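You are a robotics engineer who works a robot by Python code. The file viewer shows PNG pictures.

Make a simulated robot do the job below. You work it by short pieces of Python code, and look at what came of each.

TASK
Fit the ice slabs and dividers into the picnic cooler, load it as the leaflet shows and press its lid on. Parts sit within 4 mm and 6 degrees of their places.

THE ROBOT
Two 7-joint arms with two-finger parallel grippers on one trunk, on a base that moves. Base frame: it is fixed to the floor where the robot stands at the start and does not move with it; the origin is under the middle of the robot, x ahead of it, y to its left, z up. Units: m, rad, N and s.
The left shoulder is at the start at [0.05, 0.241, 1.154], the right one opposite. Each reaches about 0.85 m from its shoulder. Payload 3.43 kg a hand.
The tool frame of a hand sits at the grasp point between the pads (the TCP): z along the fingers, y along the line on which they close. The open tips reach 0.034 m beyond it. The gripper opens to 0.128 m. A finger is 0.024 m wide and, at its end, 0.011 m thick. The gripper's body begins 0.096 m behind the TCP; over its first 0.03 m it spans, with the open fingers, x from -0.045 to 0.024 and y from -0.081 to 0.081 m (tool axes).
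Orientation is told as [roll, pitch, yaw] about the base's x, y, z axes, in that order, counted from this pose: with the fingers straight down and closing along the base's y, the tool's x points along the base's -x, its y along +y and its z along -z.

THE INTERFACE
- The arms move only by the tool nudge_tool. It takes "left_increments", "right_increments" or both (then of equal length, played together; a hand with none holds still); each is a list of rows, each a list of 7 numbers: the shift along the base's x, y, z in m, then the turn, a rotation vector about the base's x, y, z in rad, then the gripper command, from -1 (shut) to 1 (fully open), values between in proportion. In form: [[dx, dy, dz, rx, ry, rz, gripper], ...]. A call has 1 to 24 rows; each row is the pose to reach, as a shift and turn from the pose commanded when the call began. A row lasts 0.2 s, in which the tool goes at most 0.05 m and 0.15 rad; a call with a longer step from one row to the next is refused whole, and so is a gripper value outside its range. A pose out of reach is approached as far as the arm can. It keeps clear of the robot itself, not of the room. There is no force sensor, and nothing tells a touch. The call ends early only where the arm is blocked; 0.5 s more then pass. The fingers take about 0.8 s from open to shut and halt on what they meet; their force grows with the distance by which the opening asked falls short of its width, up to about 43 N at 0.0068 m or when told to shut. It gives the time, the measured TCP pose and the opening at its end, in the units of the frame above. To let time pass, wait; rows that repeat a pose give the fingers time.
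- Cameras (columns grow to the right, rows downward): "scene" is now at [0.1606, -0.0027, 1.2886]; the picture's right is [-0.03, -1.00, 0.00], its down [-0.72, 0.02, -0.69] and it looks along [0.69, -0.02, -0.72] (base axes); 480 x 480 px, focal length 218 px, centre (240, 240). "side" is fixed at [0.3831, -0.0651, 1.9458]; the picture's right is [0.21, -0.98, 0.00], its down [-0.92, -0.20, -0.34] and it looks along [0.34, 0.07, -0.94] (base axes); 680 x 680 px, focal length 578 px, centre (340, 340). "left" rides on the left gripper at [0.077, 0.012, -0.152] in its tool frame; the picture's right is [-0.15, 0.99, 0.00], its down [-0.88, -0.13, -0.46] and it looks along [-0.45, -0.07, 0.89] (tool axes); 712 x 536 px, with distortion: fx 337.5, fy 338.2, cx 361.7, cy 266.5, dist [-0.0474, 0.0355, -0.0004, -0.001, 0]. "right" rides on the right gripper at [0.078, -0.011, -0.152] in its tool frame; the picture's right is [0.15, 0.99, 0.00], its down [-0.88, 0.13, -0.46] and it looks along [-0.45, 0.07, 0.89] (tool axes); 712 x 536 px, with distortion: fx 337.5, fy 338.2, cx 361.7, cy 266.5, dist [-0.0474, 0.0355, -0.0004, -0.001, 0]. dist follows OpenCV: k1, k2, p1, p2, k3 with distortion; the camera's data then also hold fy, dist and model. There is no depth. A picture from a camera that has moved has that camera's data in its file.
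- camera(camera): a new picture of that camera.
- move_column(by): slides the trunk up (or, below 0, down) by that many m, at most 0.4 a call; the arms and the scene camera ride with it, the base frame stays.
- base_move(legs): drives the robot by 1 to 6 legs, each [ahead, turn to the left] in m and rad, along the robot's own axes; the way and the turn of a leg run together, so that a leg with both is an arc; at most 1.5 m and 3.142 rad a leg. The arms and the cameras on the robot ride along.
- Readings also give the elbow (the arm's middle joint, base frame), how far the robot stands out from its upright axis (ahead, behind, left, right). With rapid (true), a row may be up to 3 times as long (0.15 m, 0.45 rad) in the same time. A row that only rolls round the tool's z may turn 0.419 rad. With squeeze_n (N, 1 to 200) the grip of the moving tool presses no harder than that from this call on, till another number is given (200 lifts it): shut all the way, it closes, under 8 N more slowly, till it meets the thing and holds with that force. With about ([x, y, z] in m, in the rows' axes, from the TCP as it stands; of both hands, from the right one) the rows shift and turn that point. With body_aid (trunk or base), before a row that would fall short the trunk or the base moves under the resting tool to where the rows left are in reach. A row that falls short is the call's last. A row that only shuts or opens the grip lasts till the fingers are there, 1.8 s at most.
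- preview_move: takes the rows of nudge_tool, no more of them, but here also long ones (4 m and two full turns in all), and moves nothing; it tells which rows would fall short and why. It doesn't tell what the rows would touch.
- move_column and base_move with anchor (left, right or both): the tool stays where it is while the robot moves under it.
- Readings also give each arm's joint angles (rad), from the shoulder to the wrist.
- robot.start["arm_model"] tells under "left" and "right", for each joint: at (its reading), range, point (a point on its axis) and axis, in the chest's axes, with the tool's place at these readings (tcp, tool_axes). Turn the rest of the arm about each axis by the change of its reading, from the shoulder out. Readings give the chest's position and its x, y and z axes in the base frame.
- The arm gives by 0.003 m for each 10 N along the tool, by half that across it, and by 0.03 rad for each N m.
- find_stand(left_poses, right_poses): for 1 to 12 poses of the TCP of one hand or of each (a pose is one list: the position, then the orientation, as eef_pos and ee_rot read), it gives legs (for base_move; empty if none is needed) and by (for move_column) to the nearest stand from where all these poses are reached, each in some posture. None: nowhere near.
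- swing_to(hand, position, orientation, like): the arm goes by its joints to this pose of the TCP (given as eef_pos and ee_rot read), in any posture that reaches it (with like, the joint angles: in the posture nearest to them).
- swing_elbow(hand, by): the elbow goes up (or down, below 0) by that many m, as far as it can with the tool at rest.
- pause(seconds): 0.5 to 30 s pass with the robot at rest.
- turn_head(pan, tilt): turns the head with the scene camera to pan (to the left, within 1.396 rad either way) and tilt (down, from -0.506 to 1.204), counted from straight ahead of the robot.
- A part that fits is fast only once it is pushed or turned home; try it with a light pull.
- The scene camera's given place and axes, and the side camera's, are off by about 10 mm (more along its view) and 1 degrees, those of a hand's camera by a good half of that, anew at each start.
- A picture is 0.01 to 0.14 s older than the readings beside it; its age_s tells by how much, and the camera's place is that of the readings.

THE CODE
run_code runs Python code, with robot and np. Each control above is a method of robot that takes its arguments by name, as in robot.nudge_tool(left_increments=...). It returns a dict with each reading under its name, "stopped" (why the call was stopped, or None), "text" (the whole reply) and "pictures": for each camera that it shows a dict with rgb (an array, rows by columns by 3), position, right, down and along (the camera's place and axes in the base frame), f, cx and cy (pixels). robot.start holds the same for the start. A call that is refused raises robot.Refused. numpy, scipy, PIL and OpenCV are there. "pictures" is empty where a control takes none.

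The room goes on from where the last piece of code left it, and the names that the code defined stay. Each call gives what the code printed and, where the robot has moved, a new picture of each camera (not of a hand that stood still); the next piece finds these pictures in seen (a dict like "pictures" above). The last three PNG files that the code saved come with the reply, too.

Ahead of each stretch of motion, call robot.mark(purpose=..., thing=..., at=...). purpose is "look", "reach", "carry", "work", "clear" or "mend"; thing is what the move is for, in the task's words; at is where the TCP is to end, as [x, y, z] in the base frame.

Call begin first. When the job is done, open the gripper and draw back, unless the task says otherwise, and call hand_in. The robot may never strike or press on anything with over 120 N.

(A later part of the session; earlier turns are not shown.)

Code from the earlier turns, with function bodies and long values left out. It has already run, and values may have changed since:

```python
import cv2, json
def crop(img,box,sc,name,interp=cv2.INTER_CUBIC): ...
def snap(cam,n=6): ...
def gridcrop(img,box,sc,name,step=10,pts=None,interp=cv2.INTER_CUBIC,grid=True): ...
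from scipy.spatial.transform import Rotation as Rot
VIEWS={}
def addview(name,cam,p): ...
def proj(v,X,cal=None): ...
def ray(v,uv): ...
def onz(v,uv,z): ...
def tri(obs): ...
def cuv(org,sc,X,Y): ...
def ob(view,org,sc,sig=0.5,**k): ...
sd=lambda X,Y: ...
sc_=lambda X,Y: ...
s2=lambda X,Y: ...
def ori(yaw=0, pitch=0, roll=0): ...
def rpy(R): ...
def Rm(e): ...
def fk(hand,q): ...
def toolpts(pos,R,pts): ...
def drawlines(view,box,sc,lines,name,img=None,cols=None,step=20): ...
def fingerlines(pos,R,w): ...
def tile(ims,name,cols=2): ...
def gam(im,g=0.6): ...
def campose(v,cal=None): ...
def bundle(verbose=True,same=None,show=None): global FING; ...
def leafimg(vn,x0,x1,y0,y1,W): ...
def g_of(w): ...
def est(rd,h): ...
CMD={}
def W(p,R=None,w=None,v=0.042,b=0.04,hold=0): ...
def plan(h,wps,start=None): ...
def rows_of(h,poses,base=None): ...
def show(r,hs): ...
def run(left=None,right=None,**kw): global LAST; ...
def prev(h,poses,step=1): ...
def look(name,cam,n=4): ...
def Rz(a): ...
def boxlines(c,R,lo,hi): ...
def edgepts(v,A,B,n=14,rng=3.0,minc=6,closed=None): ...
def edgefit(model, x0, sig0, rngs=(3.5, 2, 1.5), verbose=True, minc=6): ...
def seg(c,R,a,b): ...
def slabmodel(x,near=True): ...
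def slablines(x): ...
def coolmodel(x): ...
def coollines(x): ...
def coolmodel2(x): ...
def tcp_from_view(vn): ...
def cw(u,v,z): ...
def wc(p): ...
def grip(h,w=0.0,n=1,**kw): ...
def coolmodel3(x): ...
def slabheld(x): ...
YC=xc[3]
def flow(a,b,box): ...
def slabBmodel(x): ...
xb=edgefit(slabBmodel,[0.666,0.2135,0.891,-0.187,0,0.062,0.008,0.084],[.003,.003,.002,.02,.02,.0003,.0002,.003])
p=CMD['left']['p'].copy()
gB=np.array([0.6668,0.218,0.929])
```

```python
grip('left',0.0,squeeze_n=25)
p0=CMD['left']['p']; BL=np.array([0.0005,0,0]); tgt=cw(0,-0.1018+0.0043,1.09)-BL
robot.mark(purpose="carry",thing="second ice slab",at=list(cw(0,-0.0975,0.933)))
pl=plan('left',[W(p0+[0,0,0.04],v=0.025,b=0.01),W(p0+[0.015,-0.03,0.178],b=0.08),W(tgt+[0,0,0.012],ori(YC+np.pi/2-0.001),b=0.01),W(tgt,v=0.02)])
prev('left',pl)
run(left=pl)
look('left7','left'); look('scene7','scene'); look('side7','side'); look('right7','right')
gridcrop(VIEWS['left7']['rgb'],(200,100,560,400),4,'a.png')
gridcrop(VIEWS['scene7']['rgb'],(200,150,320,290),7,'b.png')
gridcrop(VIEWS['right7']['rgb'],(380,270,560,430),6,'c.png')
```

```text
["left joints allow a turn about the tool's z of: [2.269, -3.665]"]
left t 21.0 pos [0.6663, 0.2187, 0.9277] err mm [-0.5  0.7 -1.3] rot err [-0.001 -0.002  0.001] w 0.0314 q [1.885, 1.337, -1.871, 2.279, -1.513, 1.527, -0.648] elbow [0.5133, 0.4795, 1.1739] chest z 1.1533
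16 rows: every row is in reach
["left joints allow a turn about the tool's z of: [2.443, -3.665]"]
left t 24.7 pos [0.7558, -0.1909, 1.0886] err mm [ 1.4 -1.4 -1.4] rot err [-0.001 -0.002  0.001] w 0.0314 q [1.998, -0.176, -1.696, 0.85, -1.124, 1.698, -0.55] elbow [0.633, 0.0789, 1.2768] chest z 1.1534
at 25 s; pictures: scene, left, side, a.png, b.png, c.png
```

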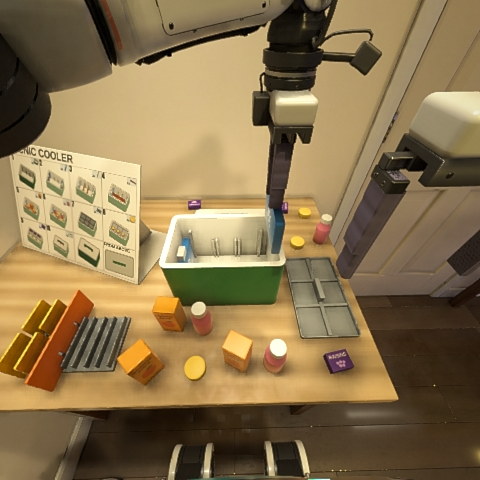

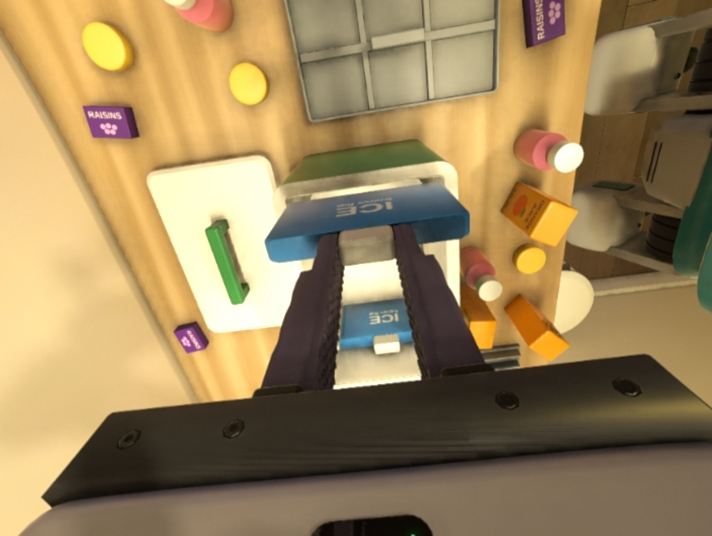

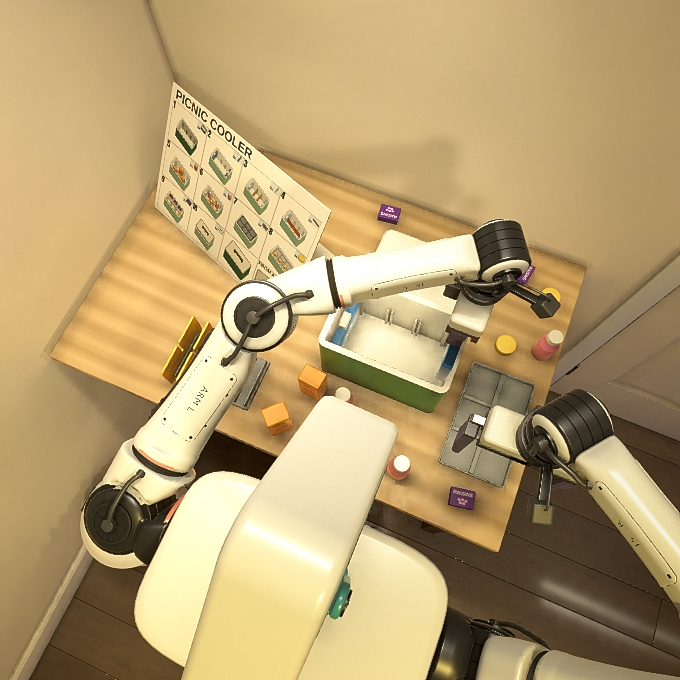

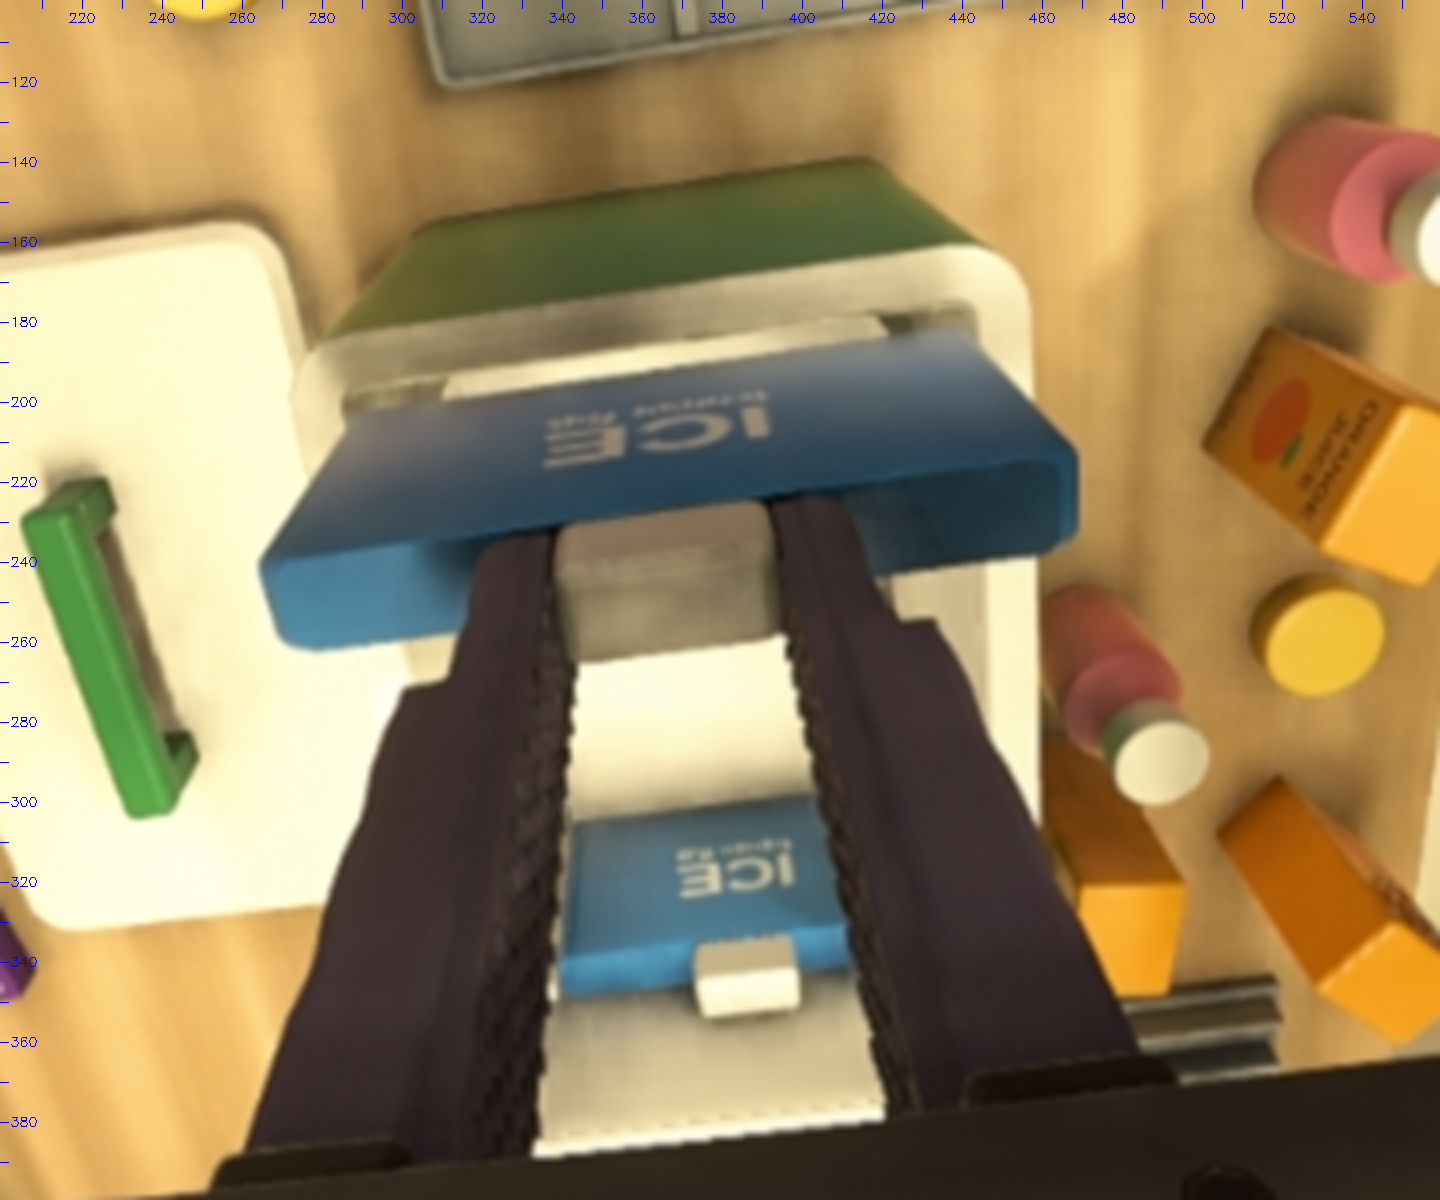

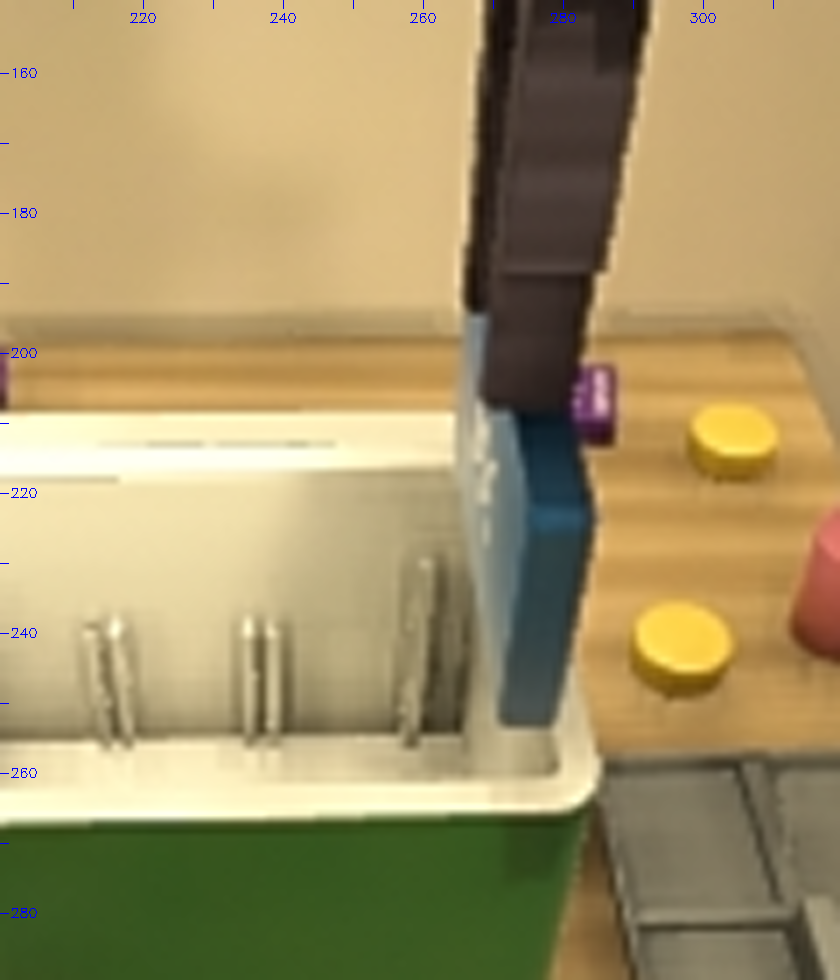

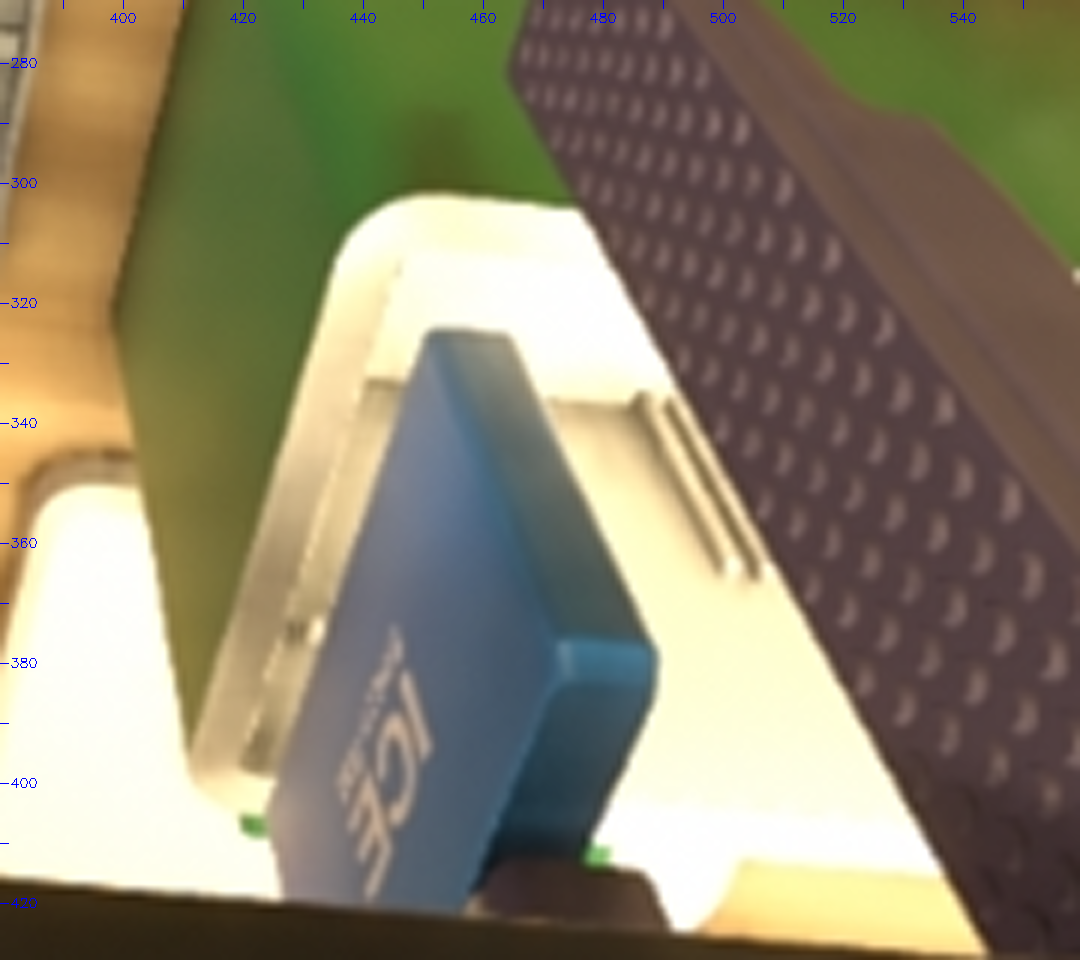

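```python
IU,IV,OU,OV,ZR,ZF=0.0675,0.1123,0.0802,0.125,0.9554,0.8116
def cedge(kind,a,b):
    f={'oF':lambda t:(-OU,t,ZR),'oB':lambda t:(OU,t,ZR),'oL':lambda t:(t,OV,ZR),'oR':lambda t:(t,-OV,ZR),
       'iF':lambda t:(-IU,t,ZR),'iB':lambda t:(IU,t,ZR),'iL':lambda t:(t,IV,ZR),'iR':lambda t:(t,-IV,ZR),
       'bF':lambda t:(-OU-.0003,t,.8005),'bL':lambda t:(t,OV+.0003,.8005),'bR':lambda t:(t,-OV-.0003,.8005),
       'fF':lambda t:(-IU,t,ZF),'fB':lambda t:(IU,t,ZF),'fL':lambda t:(t,IV,ZF),'fR':lambda t:(t,-IV,ZF)}[kind]
    return cw(*f(a)),cw(*f(b))
def locview(vn,edges,sp=0.0009,sr=0.0012,verbose=False):
    v=VIEWS[vn]
    def model(d):
        v['d']=d; return [(vn,)+(cedge(*e) if isinstance(e[0],str) else tuple(e)) for e in edges]
    d=edgefit(model,np.zeros(6),[sp]*3+[sr]*3,rngs=(3.5,2.5,1.5),verbose=verbose,minc=3); v['d']=d; print(vn,'d',np.round(d*1000,1))
locview('left7',[('oR',-.06,.06),('iR',-.06,.06),('bR',-.06,.06),('oF',-.11,-.1),('oF',-.03,.1),('iF',-.03,.05),('iL',-.03,.01),('oL',-.03,.01)],verbose=True)
locview('scene7',[('oF',-.1,.1),('oL',-.06,.06),('iL',-.06,.06),('iB',-.08,.1),('bF',-.1,.03),('fB',-.08,-.04),('oR',-.065,-.04)])
locview('right7',[('oF',-.105,-.08),('oF',.02,.1),('oR',-.06,.06),('iR',-.04,.05),('bF',-.105,-.05),('bF',.03,.09),('bR',-.06,.06)])
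def slabheld(x):
    c=np.array(x[:3]); R=Rz(x[3])@Rot.from_rotvec([x[4],0,0]).as_matrix(); hw,ht,Hh=x[5:8]; E=[]
    def e(v,a,b,w=1): E.append((v,)+seg(c,R,a,b)+(w,))
    v='left7'
    for s in (-1,1):
        e(v,[s*.035,-ht,0],[s*.055,-ht,0]); e(v,[s*.038,ht,0],[s*.055,ht,0]); e(v,[s*hw,-ht,-.012],[s*hw,-ht,-.06])
    e(v,[-.05,-ht,-Hh],[.05,-ht,-Hh])
    v='scene7'
    e(v,[-hw,ht,-.012],[-hw,ht,-.07],.7); e(v,[-hw,-ht,-.012],[-hw,-ht,-.07],.7); e(v,[-.05,ht,-Hh],[.05,ht,-Hh],.7);  e(v,[-hw,-.005,-Hh],[-hw,.005,-Hh],.5)
    v='right7'
    e(v,[-hw,ht,-.012],[-hw,ht,-.07]); e(v,[-.05,-ht,-Hh],[.05,-ht,-Hh]); e(v,[-hw,-.005,-Hh],[-hw,.005,-Hh]); e(v,[-.055,-ht,0],[-.03,-ht,0]); e(v,[-.055,ht,0],[-.035,ht,0])
    return E
g0=cw(0,-0.1018,1.09-0.038)
xh=edgefit(slabheld,[*g0,YC,0,0.062,0.008,0.084],[.002,.002,.0015,.02,.02,.0003,.0002,.002])
print('slab top in cooler frame',wc(xh[:3]),'bottom',wc(toolpts(xh[:3],Rz(xh[3])@Rot.from_rotvec([xh[4],0,0]).as_matrix(),[0,0,-xh[7]])),'yaw diff',xh[3]-YC)
print('tcp',wc(tcp_from_view('left7')[2]),wc(CMD['left']['p']))
```

```text
x [ 0.0001 -0.0001 -0.0001  0.0003 -0.0001 -0.0001] 
sd [0.3 0.4 0.9 1.1 1.2 1.2] 
res [('left7', 14, 0.5), ('left7', 14, -0.4), ('left7', 14, -0.3), ('left7', 14, -0.0), ('left7', 6, 0.1), ('left7', 3, 0.9), ('left7', 0, None), ('left7', 0, None)]
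left7 d [ 0.1 -0.1 -0.1  0.3 -0.1 -0.1]
scene7 d [ 0.2 -0.1 -0.  -0.1 -0.1 -0.1]
right7 d [ 0.2 -0.2 -0.2  0.1 -0.4 -0.2]
x [ 0.7531 -0.1954  1.0511 -0.1871 -0.0018  0.0618  0.0078  0.0804] 
sd [0.2 0.3 0.6 2.2 5.3 0.2 0.1 0.9] 
res [('left7', 14, -0.4), ('left7', 14, 0.1), ('left7', 14, -0.1), ('left7', 13, -0.2), ('left7', 14, 0.0), ('left7', 14, -0.2), ('left7', 14, -0.2), ('scene7', 14, -1.0), ('scene7', 14, -0.2), ('scene7', 11, 0.6), ('scene7', 14, -0.1), ('right7', 14, 0.2), ('right7', 13, 0.2), ('right7', 14, -0.2), ('right7', 14, -0.0), ('right7', 14, -0.4)]
slab top in cooler frame [-0.0007 -0.1036  1.0511] bottom [-0.0007 -0.1037  0.9708] yaw diff -7.099602838234187e-06
tcp [-0.001  -0.0987  1.0876] [-0.0005 -0.0976  1.09  ]
at 25 s; pictures: none, as the robot has not moved
```

```python
p=CMD['left']['p']+Rz(YC)@np.array([0.0005,0.0017,0])
robot.mark(purpose="carry",thing="second ice slab",at=[p[0],p[1],0.932])
r=run(left=plan('left',[W([p[0],p[1],1.084],v=0.01,b=0.002),W([p[0],p[1],1.024],v=0.02)]))
if abs(r['left_eef_pos'][2]-1.023)<0.0025:
    r=run(left=plan('left',[W([p[0],p[1],0.945],v=0.022),W([p[0],p[1],0.930],v=0.008)]))
look('left8','left'); look('scene8','scene'); look('right8','right')
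gridcrop(VIEWS['scene8']['rgb'],(140,180,300,310),6,'b.png')
gridcrop(VIEWS['right8']['rgb'],(380,270,560,430),6,'c.png')
```

```text
["left joints allow a turn about the tool's z of: [2.443, -3.665]"]
left t 25.9 pos [0.7548, -0.1885, 1.0244] err mm [-0.4 -0.6  0.4] rot err [-0.007  0.002  0.   ] w 0.0314 q [1.904, -0.12, -1.744, 1.0, -1.176, 1.571, -0.485] elbow [0.6497, 0.0937, 1.251] chest z 1.1534
["left joints allow a turn about the tool's z of: [2.443, -3.491]"]
left t 27.8 pos [0.7555, -0.1881, 0.9324] err mm [ 0.3 -0.2  2.4] rot err [-0.005 -0.001 -0.001] w 0.0314 q [1.759, -0.112, -1.827, 1.066, -1.269, 1.419, -0.445] elbow [0.6619, 0.0934, 1.2054] chest z 1.1544
at 28 s; pictures: scene, left, side, b.png, c.png
```

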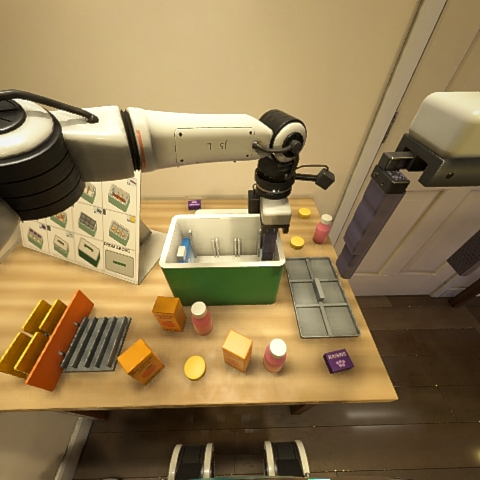

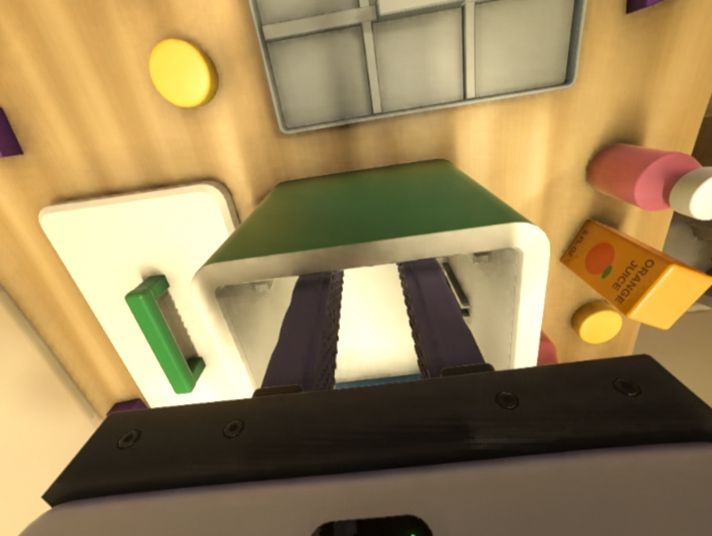

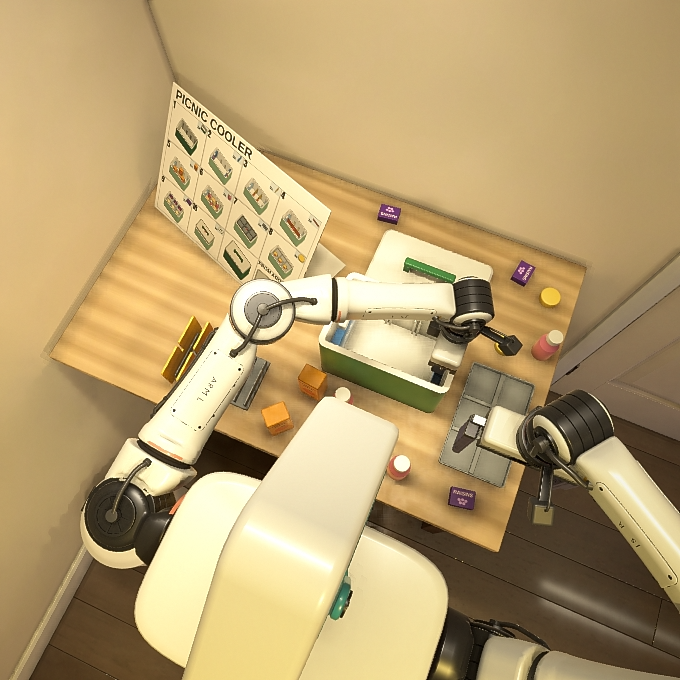

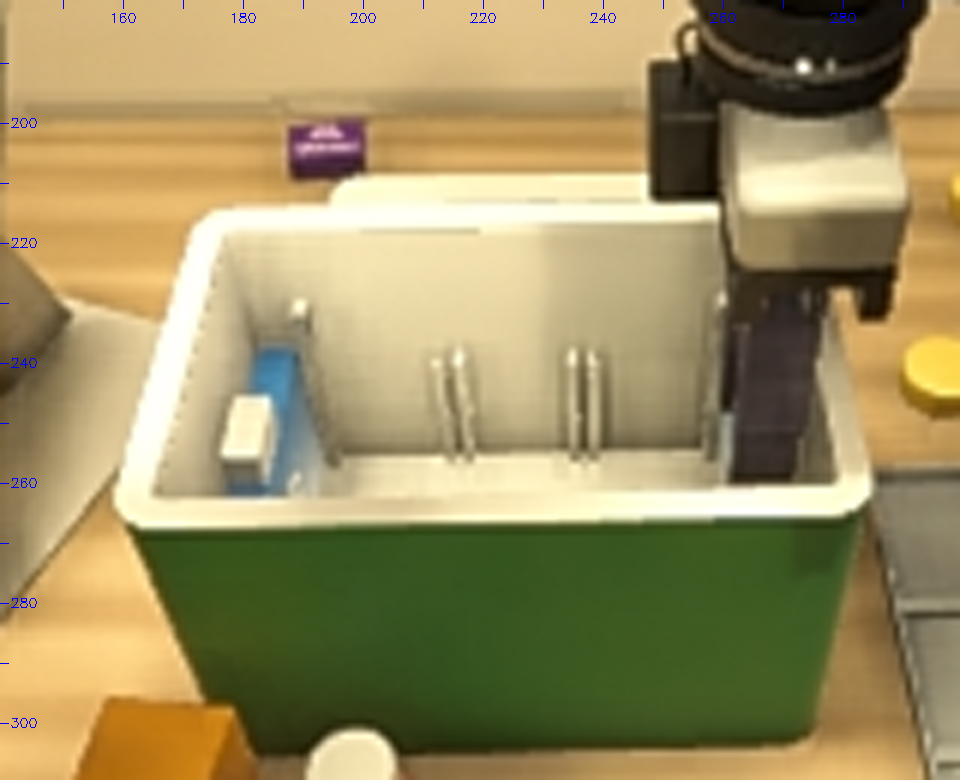

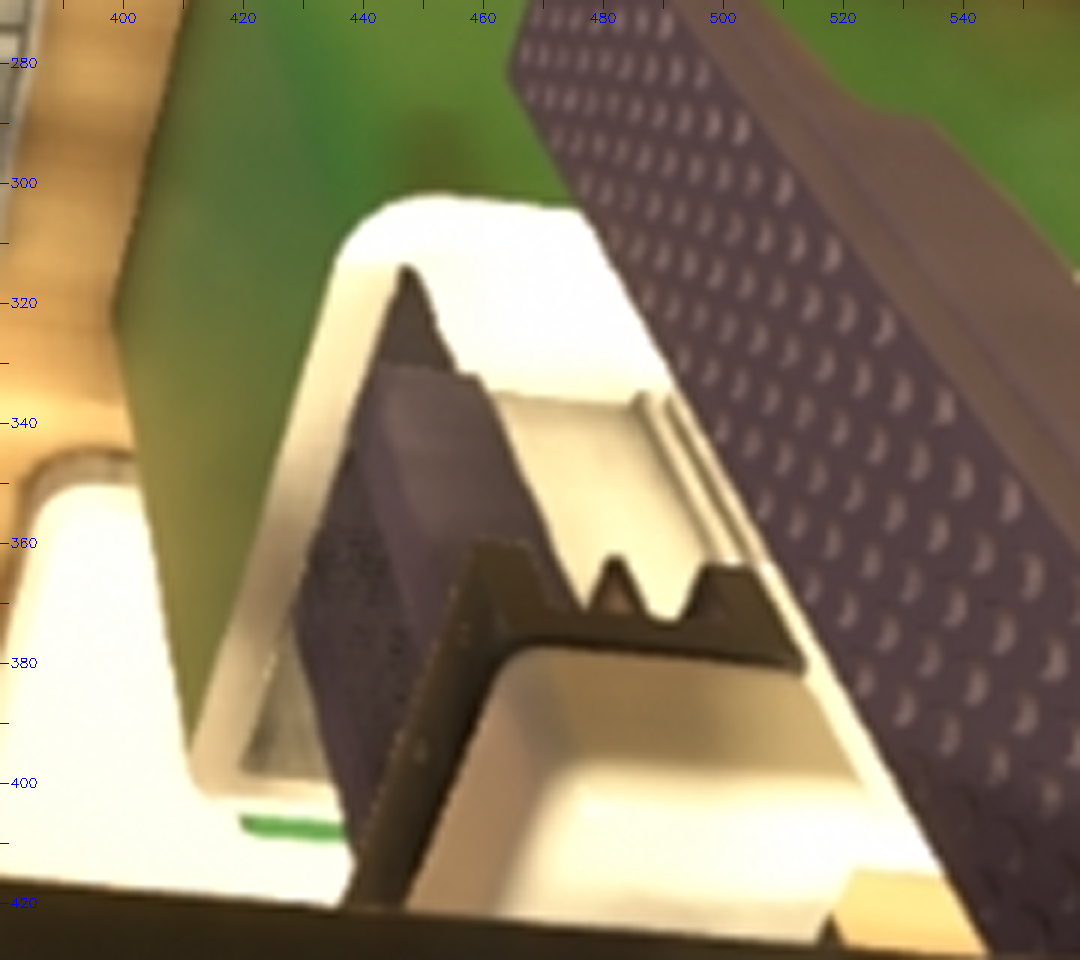

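```python
def slabBedges():
    c=xb[:3]; R=Rz(xb[3]); hw,ht=xb[5:7]
    return [seg(c,R,[s*.038,t*ht,0],[s*.055,t*ht,0]) for s in(-1,1) for t in (-1,1)]+[seg(c,R,[s*hw,-ht,-.012],[s*hw,-ht,-.06]) for s in(-1,1)]+[seg(c,R,[-.012,ht,0.0165],[.012,ht,0.0165])]
locview('left6',slabBedges(),sp=0.0012)
def divmodel(spec):
    def model(x):
        c=np.array(x[:3]); R=Rz(x[3])@Rot.from_rotvec([x[4],0,0]).as_matrix(); hw,ht,Hh=x[5:8]; E=[]
        for v,k,*a in spec:
            w=0.5 if v[0]=='s' else 1
            if k=='t':
                for s in (-1,1): E.append((v,)+seg(c,R,[a[0],s*ht,0],[a[1],s*ht,0])+(w,))
            elif k=='t1': E.append((v,)+seg(c,R,[a[1],a[0]*ht,0],[a[2],a[0]*ht,0])+(w,))
            elif k=='e': E.append((v,)+seg(c,R,[a[0]*hw,a[1]*ht,-a[2]],[a[0]*hw,a[1]*ht,-a[3]])+(w,))
            elif k=='b': E.append((v,)+seg(c,R,[a[1],a[0]*ht,-Hh],[a[2],a[0]*ht,-Hh])+(w,))
        return E
    return model
def divlines(x,slots=(0,),up=True):
    c=x[:3]; R=Rz(x[3])@Rot.from_rotvec([x[4],0,0]).as_matrix(); L=boxlines(c,R,[-x[5],-x[6],-x[7]],[x[5],x[6],0])
    for s in slots: L+=boxlines(c,R,[s-.003,-x[6],-x[7]/2 if up else -x[7]],[s+.003,x[6],0 if up else -x[7]/2])
    return L
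spS=[('left1','t',.01,.06),('left1','t',-.04,-.01),('left2','t',.01,.06),('left2','t',-.05,-.01),('left6','t',.01,.035),('left6','t',-.035,-.01),('left4','t',-.06,-.01),('left4','t',.01,.035),('left0','t',.01,.06),('scene8','t',.01,.06),('side0','t',.01,.06),('side0','t',-.06,-.01),
     ('left2','e',1,-1,.005,.035),('left1','e',1,-1,.005,.035),('left4','e',-1,-1,.005,.03),('side0','e',-1,-1,.005,.05),('side0','e',1,-1,.005,.04)]
sg=[.003,.003,.002,.02,.02,.002,.001,.003]
xs1=edgefit(divmodel(spS),[0.6798,0.2828,0.8765,-0.18,0,0.0655,0.002,0.07],sg,rngs=(1.5,1.2,1.0))
xs2=edgefit(divmodel(spS),[0.686,0.3157,0.8765,-0.18,0,0.0655,0.002,0.07],sg,rngs=(1.5,1.2,1.0))
spL=[('left1','t',-.03,.08),('left2','t',-.045,.045),('left6','t',-.03,.03),('left6','t',-.085,-.073),('left3','t',-.085,-.068),('left4','t',-.08,.03),('left0','t',-.08,.05),('scene8','t',-.08,.08),('side0','t',-.08,.08),
     ('left6','e',1,-1,.005,.035),('left6','e',-1,-1,.005,.05),('left1','e',1,-1,.005,.05),('scene8','e',-1,-1,.005,.055),('scene8','e',1,-1,.005,.055),('scene8','b',-1,-.085,-.055),('left0','b',-1,-.085,-.06),('side0','b',-1,-.085,-.06)]
xL=edgefit(divmodel(spL),[0.6734,0.2507,0.8753,-0.187,0,0.088,0.002,0.068],sg,rngs=(1.5,1.2,1.0))
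LL=divlines(xs1)+divlines(xs2)+divlines(xL,(-.0295,.0295),False)
tile([drawlines('left6',(240,220,510,370),3,LL,None),drawlines('left1',(500,0,660,150),4,LL,None),drawlines('scene8',(0,280,140,400),5,LL,None),drawlines('left2',(300,280,460,370),5,LL,None)],'a.png')
```

```text
left6 d [ 1.2 -0.   0.4 -0.   0.1 -0.4]
x [ 0.6794  0.2831  0.877  -0.1867  0.001   0.0658  0.0022  0.07  ] 
sd [ 0.3  0.5  0.7  3.1 18.2  0.4  0.1  3. ] 
res [('left1', 14, 0.0), ('left1', 14, -0.2), ('left1', 14, 0.1), ('left1', 14, -0.1), ('left2', 14, -0.1), ('left2', 14, 0.1), ('left2', 14, -0.1), ('left2', 14, -0.1), ('left6', 14, 0.2), ('left6', 14, 0.1), ('left6', 14, 0.1), ('left6', 14, -0.0), ('left4', 14, -0.2), ('left4', 14, 0.2), ('left4', 14, -0.1), ('left4', 14, 0.1), ('left0', 14, -0.3), ('left0', 14, -0.1), ('scene8', 14, 0.2), ('scene8', 11, 0.4), ('side0', 14, 0.1), ('side0', 13, 0.2), ('side0', 14, 0.2), ('side0', 14, 0.3), ('left2', 14, 0.0), ('left1', 14, -0.0), ('left4', 14, 0.0), ('side0', 14, -0.1), ('side0', 14, -0.0)]
x [ 0.6855  0.3154  0.8771 -0.1877  0.0026  0.0659  0.0022  0.07  ] 
sd [ 0.3  0.6  0.7  3.5 18.6  0.4  0.1  3. ] 
res [('left1', 14, -0.0), ('left1', 14, -0.2), ('left1', 11, 0.2), ('left1', 11, -0.1), ('left2', 14, -0.1), ('left2', 14, 0.0), ('left2', 14, -0.2), ('left2', 14, -0.1), ('left6', 14, 0.1), ('left6', 14, 0.1), ('left6', 14, 0.0), ('left6', 14, 0.0), ('left4', 14, -0.2), ('left4', 14, 0.3), ('left4', 3, -0.2), ('left4', 4, 0.2), ('left0', 14, -0.3), ('left0', 14, -0.1), ('scene8', 14, 0.3), ('scene8', 0, None), ('side0', 14, 0.2), ('side0', 10, 0.0), ('side0', 14, 0.2), ('side0', 9, 0.1), ('left2', 14, -0.0), ('left1', 14, 0.0), ('left4', 14, 0.1), ('side0', 14, -0.4), ('side0', 14, -0.1)]
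x [ 0.6732  0.251   0.8765 -0.1854 -0.0052  0.0881  0.0021  0.0682] 
sd [ 0.2  0.4  0.7  2.3 11.3  0.3  0.1  1.9] 
res [('left1', 14, -0.1), ('left1', 14, 0.1), ('left2', 14, -0.1), ('left2', 14, 0.2), ('left6', 14, 0.0), ('left6', 14, 0.1), ('left6', 14, 0.2), ('left6', 14, -0.3), ('left3', 14, 0.1), ('left3', 14, -0.2), ('left4', 10, -0.2), ('left4', 10, 0.3), ('left0', 14, -0.3), ('left0', 11, 0.0), ('scene8', 14, 0.3), ('scene8', 11, 0.6), ('side0', 14, 0.1), ('side0', 12, 0.2), ('left6', 14, 0.1), ('left6', 14, 0.0), ('left1', 14, -0.1), ('scene8', 14, -0.2), ('scene8', 14, -0.3), ('scene8', 14, 0.3), ('left0', 14, -0.1), ('side0', 14, 0.2)]
at 28 s; pictures: a.png
```

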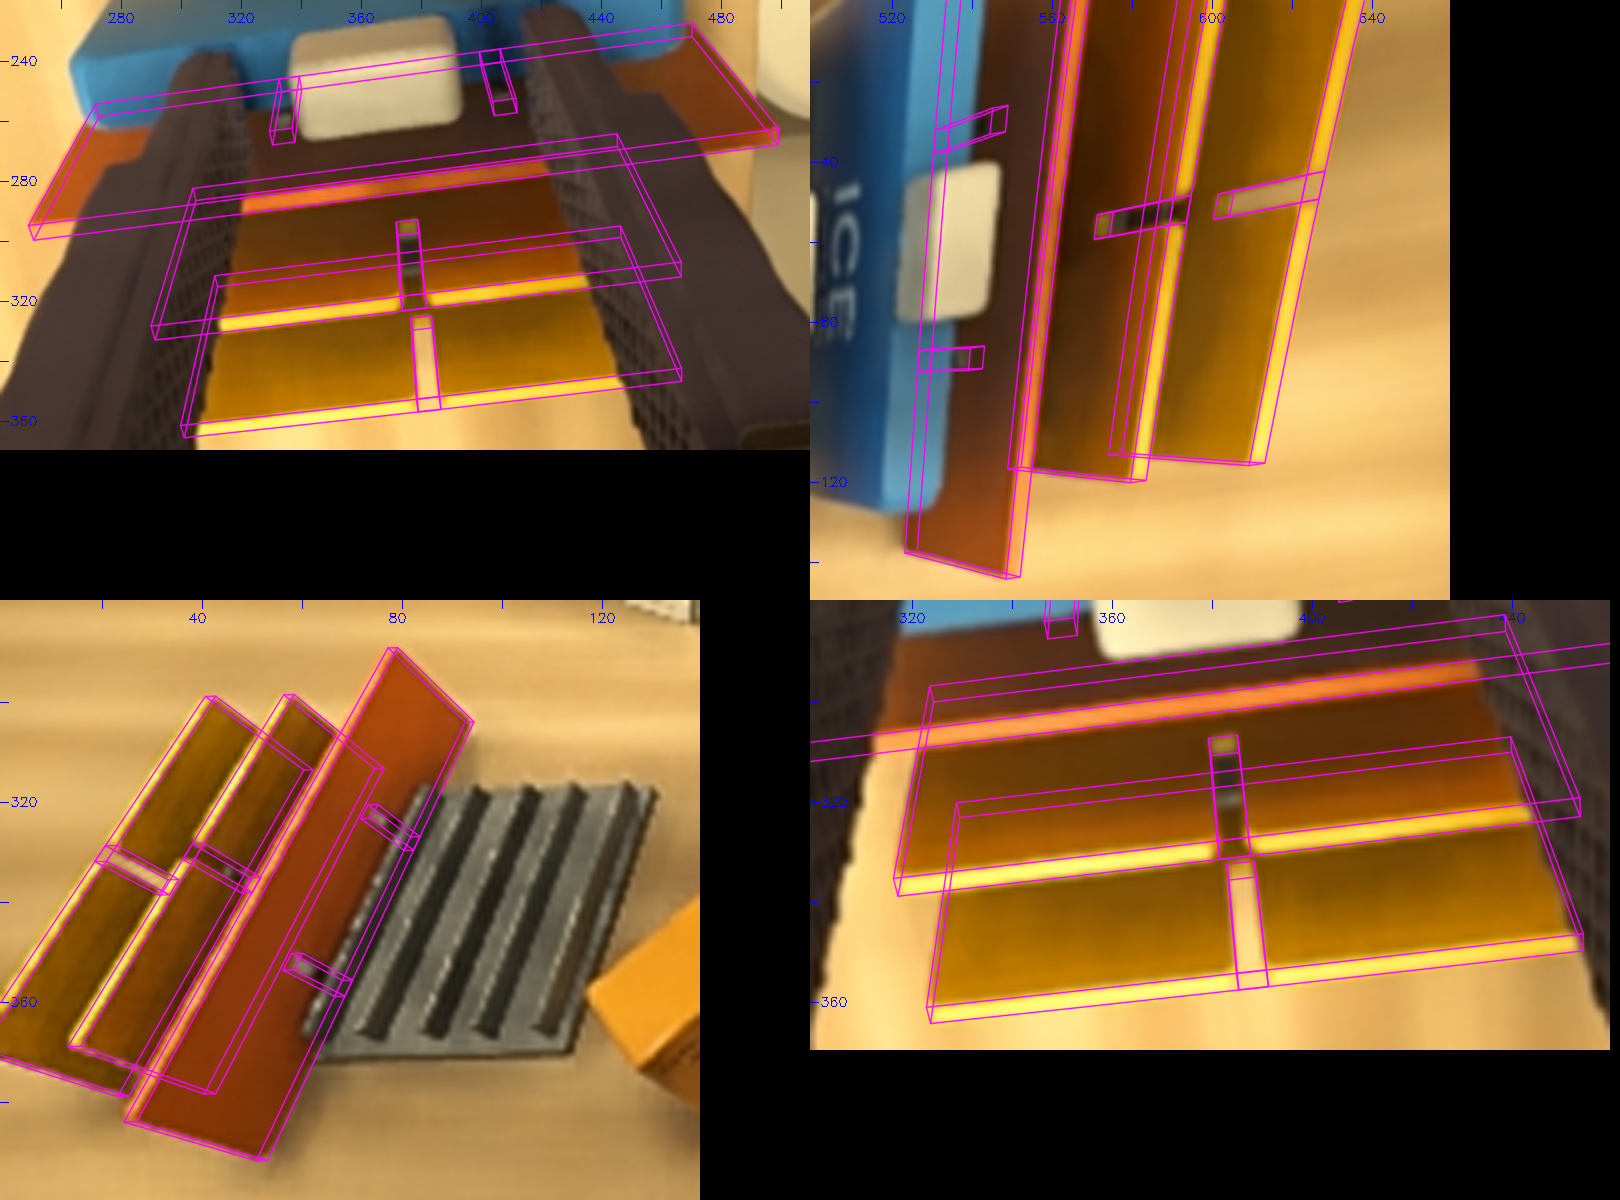

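```python
p=CMD['left']['p'].copy()
robot.mark(purpose="clear",thing="second ice slab",at=[p[0],p[1],0.933])
run(left=[dict(CMD['left'],p=np.array([p[0],p[1],0.9325]),w=0.05)]*3)
g1=np.array([xs1[0],xs1[1],0.891])-BL
robot.mark(purpose="reach",thing="first short divider",at=list(g1))
pl=plan('left',[W([p[0],p[1]+0.003,1.035],v=0.035,b=0.03),W([g1[0],g1[1],1.02],ori(YC),0.022,b=0.06),W(g1,v=0.028)])
prev('left',pl)
run(left=pl)
look('left9','left'); look('scene9','scene'); look('side9','side')
drawlines('left9',(240,120,500,400),4,LL,'a.png')
gridcrop(VIEWS['side9']['rgb'],(305,260,485,410),6,'b.png')
```

```text
["left joints allow a turn about the tool's z of: [2.443, -3.491]"]
left t 28.5 pos [0.7559, -0.1875, 0.9313] err mm [ 0.7  0.4 -1.2] rot err [ 0.004 -0.002 -0.001] w 0.0504 q [1.761, -0.115, -1.829, 1.065, -1.271, 1.426, -0.445] elbow [0.6619, 0.0934, 1.2054] chest z 1.1541
20 rows: every row is in reach
["left joints allow a turn about the tool's z of: [0.524, -5.411]"]
left t 32.9 pos [0.6791, 0.2838, 0.8911] err mm [0.2 0.7 0.1] rot err [-0.004  0.001  0.004] w 0.0226 q [1.682, 1.506, -1.782, 2.185, -1.62, 1.484, -2.461] elbow [0.4698, 0.4982, 1.1523] chest z 1.1538
at 33 s; pictures: scene, left, side, a.png, b.png
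```

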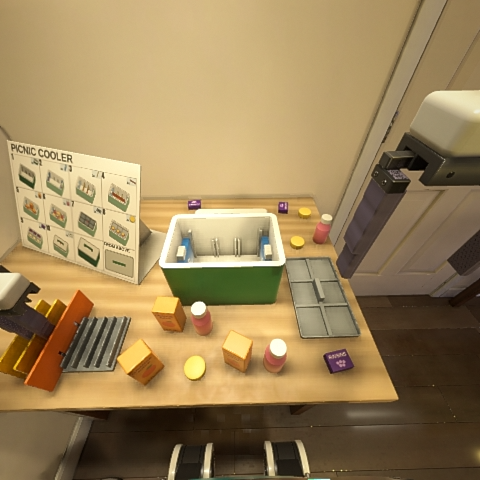

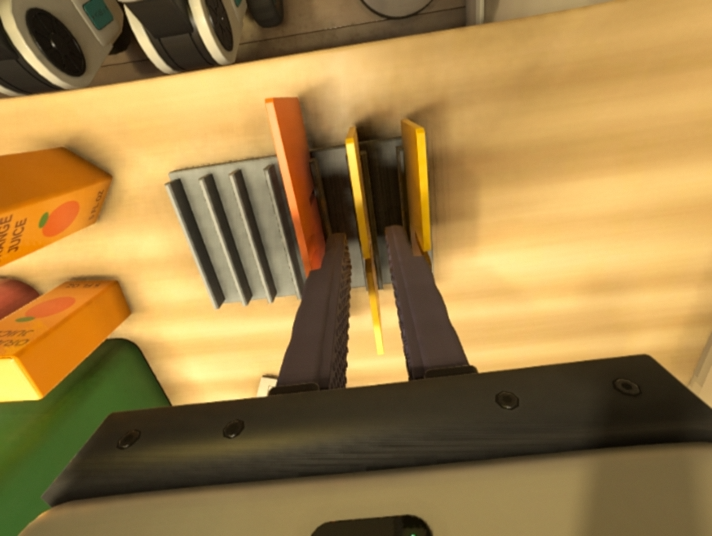

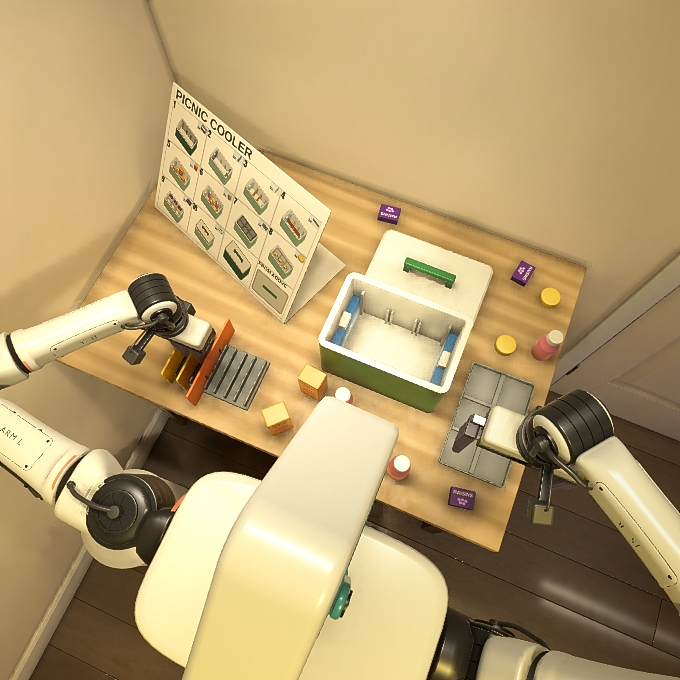

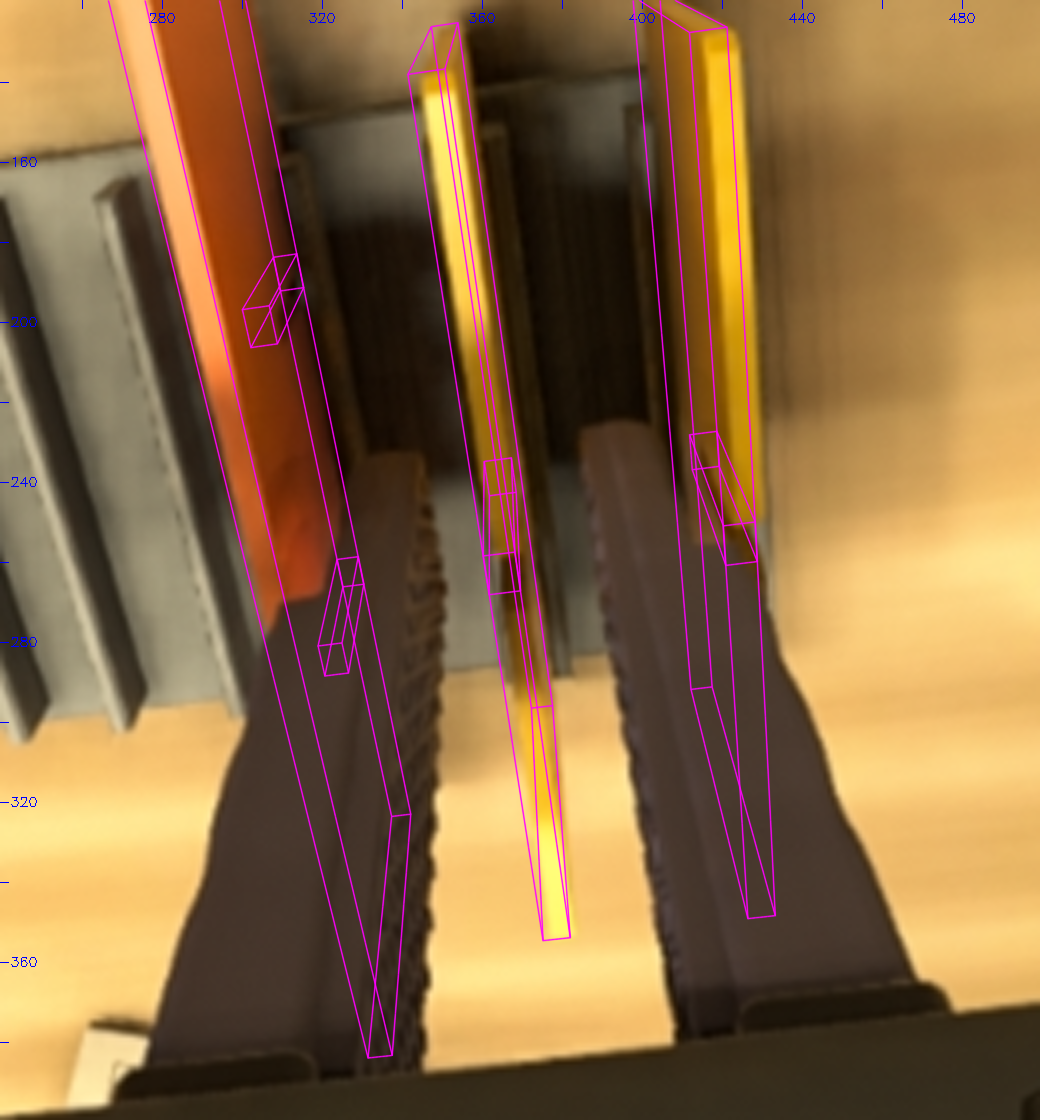

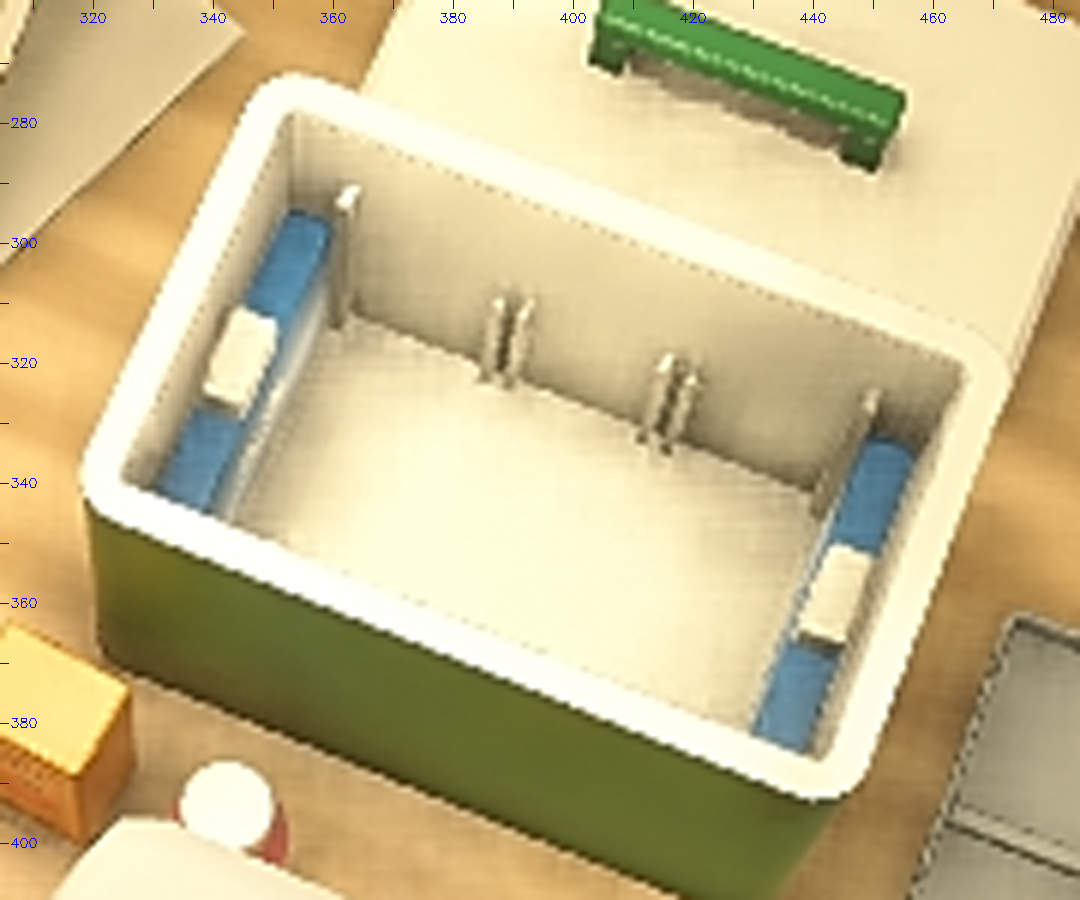

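```python
grip('left',0.0,squeeze_n=20)
look('left10','left')
p0=CMD['left']['p']; tgt=cw(0,-0.0297,1.05)-BL
robot.mark(purpose="carry",thing="first short divider",at=list(cw(0,-0.0297,0.896)))
pl=plan('left',[W(p0+[0,0,0.035],v=0.02,b=0.01),W(p0+[0.01,-0.03,0.18],b=0.08),W(tgt+[0,0,0.015],ori(YC),b=0.012),W(tgt,v=0.02)])
run(left=pl)
look('left11','left'); look('scene11','scene'); look('side11','side'); look('right11','right')
gridcrop(VIEWS['left11']['rgb'],(220,60,520,380),4,'a.png')
gridcrop(VIEWS['scene11']['rgb'],(180,170,300,290),8,'b.png')
gridcrop(VIEWS['right11']['rgb'],(400,280,640,430),5,'c.png')
```

```text
["left joints allow a turn about the tool's z of: [0.524, -5.411]"]
left t 34.3 pos [0.6803, 0.2834, 0.8917] err mm [1.4 0.3 0.7] rot err [-0.004  0.001  0.004] w 0.0033 q [1.682, 1.504, -1.782, 2.183, -1.62, 1.484, -2.463] elbow [0.4715, 0.4988, 1.1555] chest z 1.1538
["left joints allow a turn about the tool's z of: [0.873, -5.411]"]
left t 37.9 pos [0.7673, -0.1224, 1.0516] err mm [0.3 0.5 1.6] rot err [-0.004  0.001  0.004] w 0.0031 q [1.916, 0.094, -1.653, 1.197, -1.232, 1.648, -2.04] elbow [0.6673, 0.1614, 1.2577] chest z 1.1536
at 38 s; pictures: scene, left, side, a.png, b.png, c.png
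```

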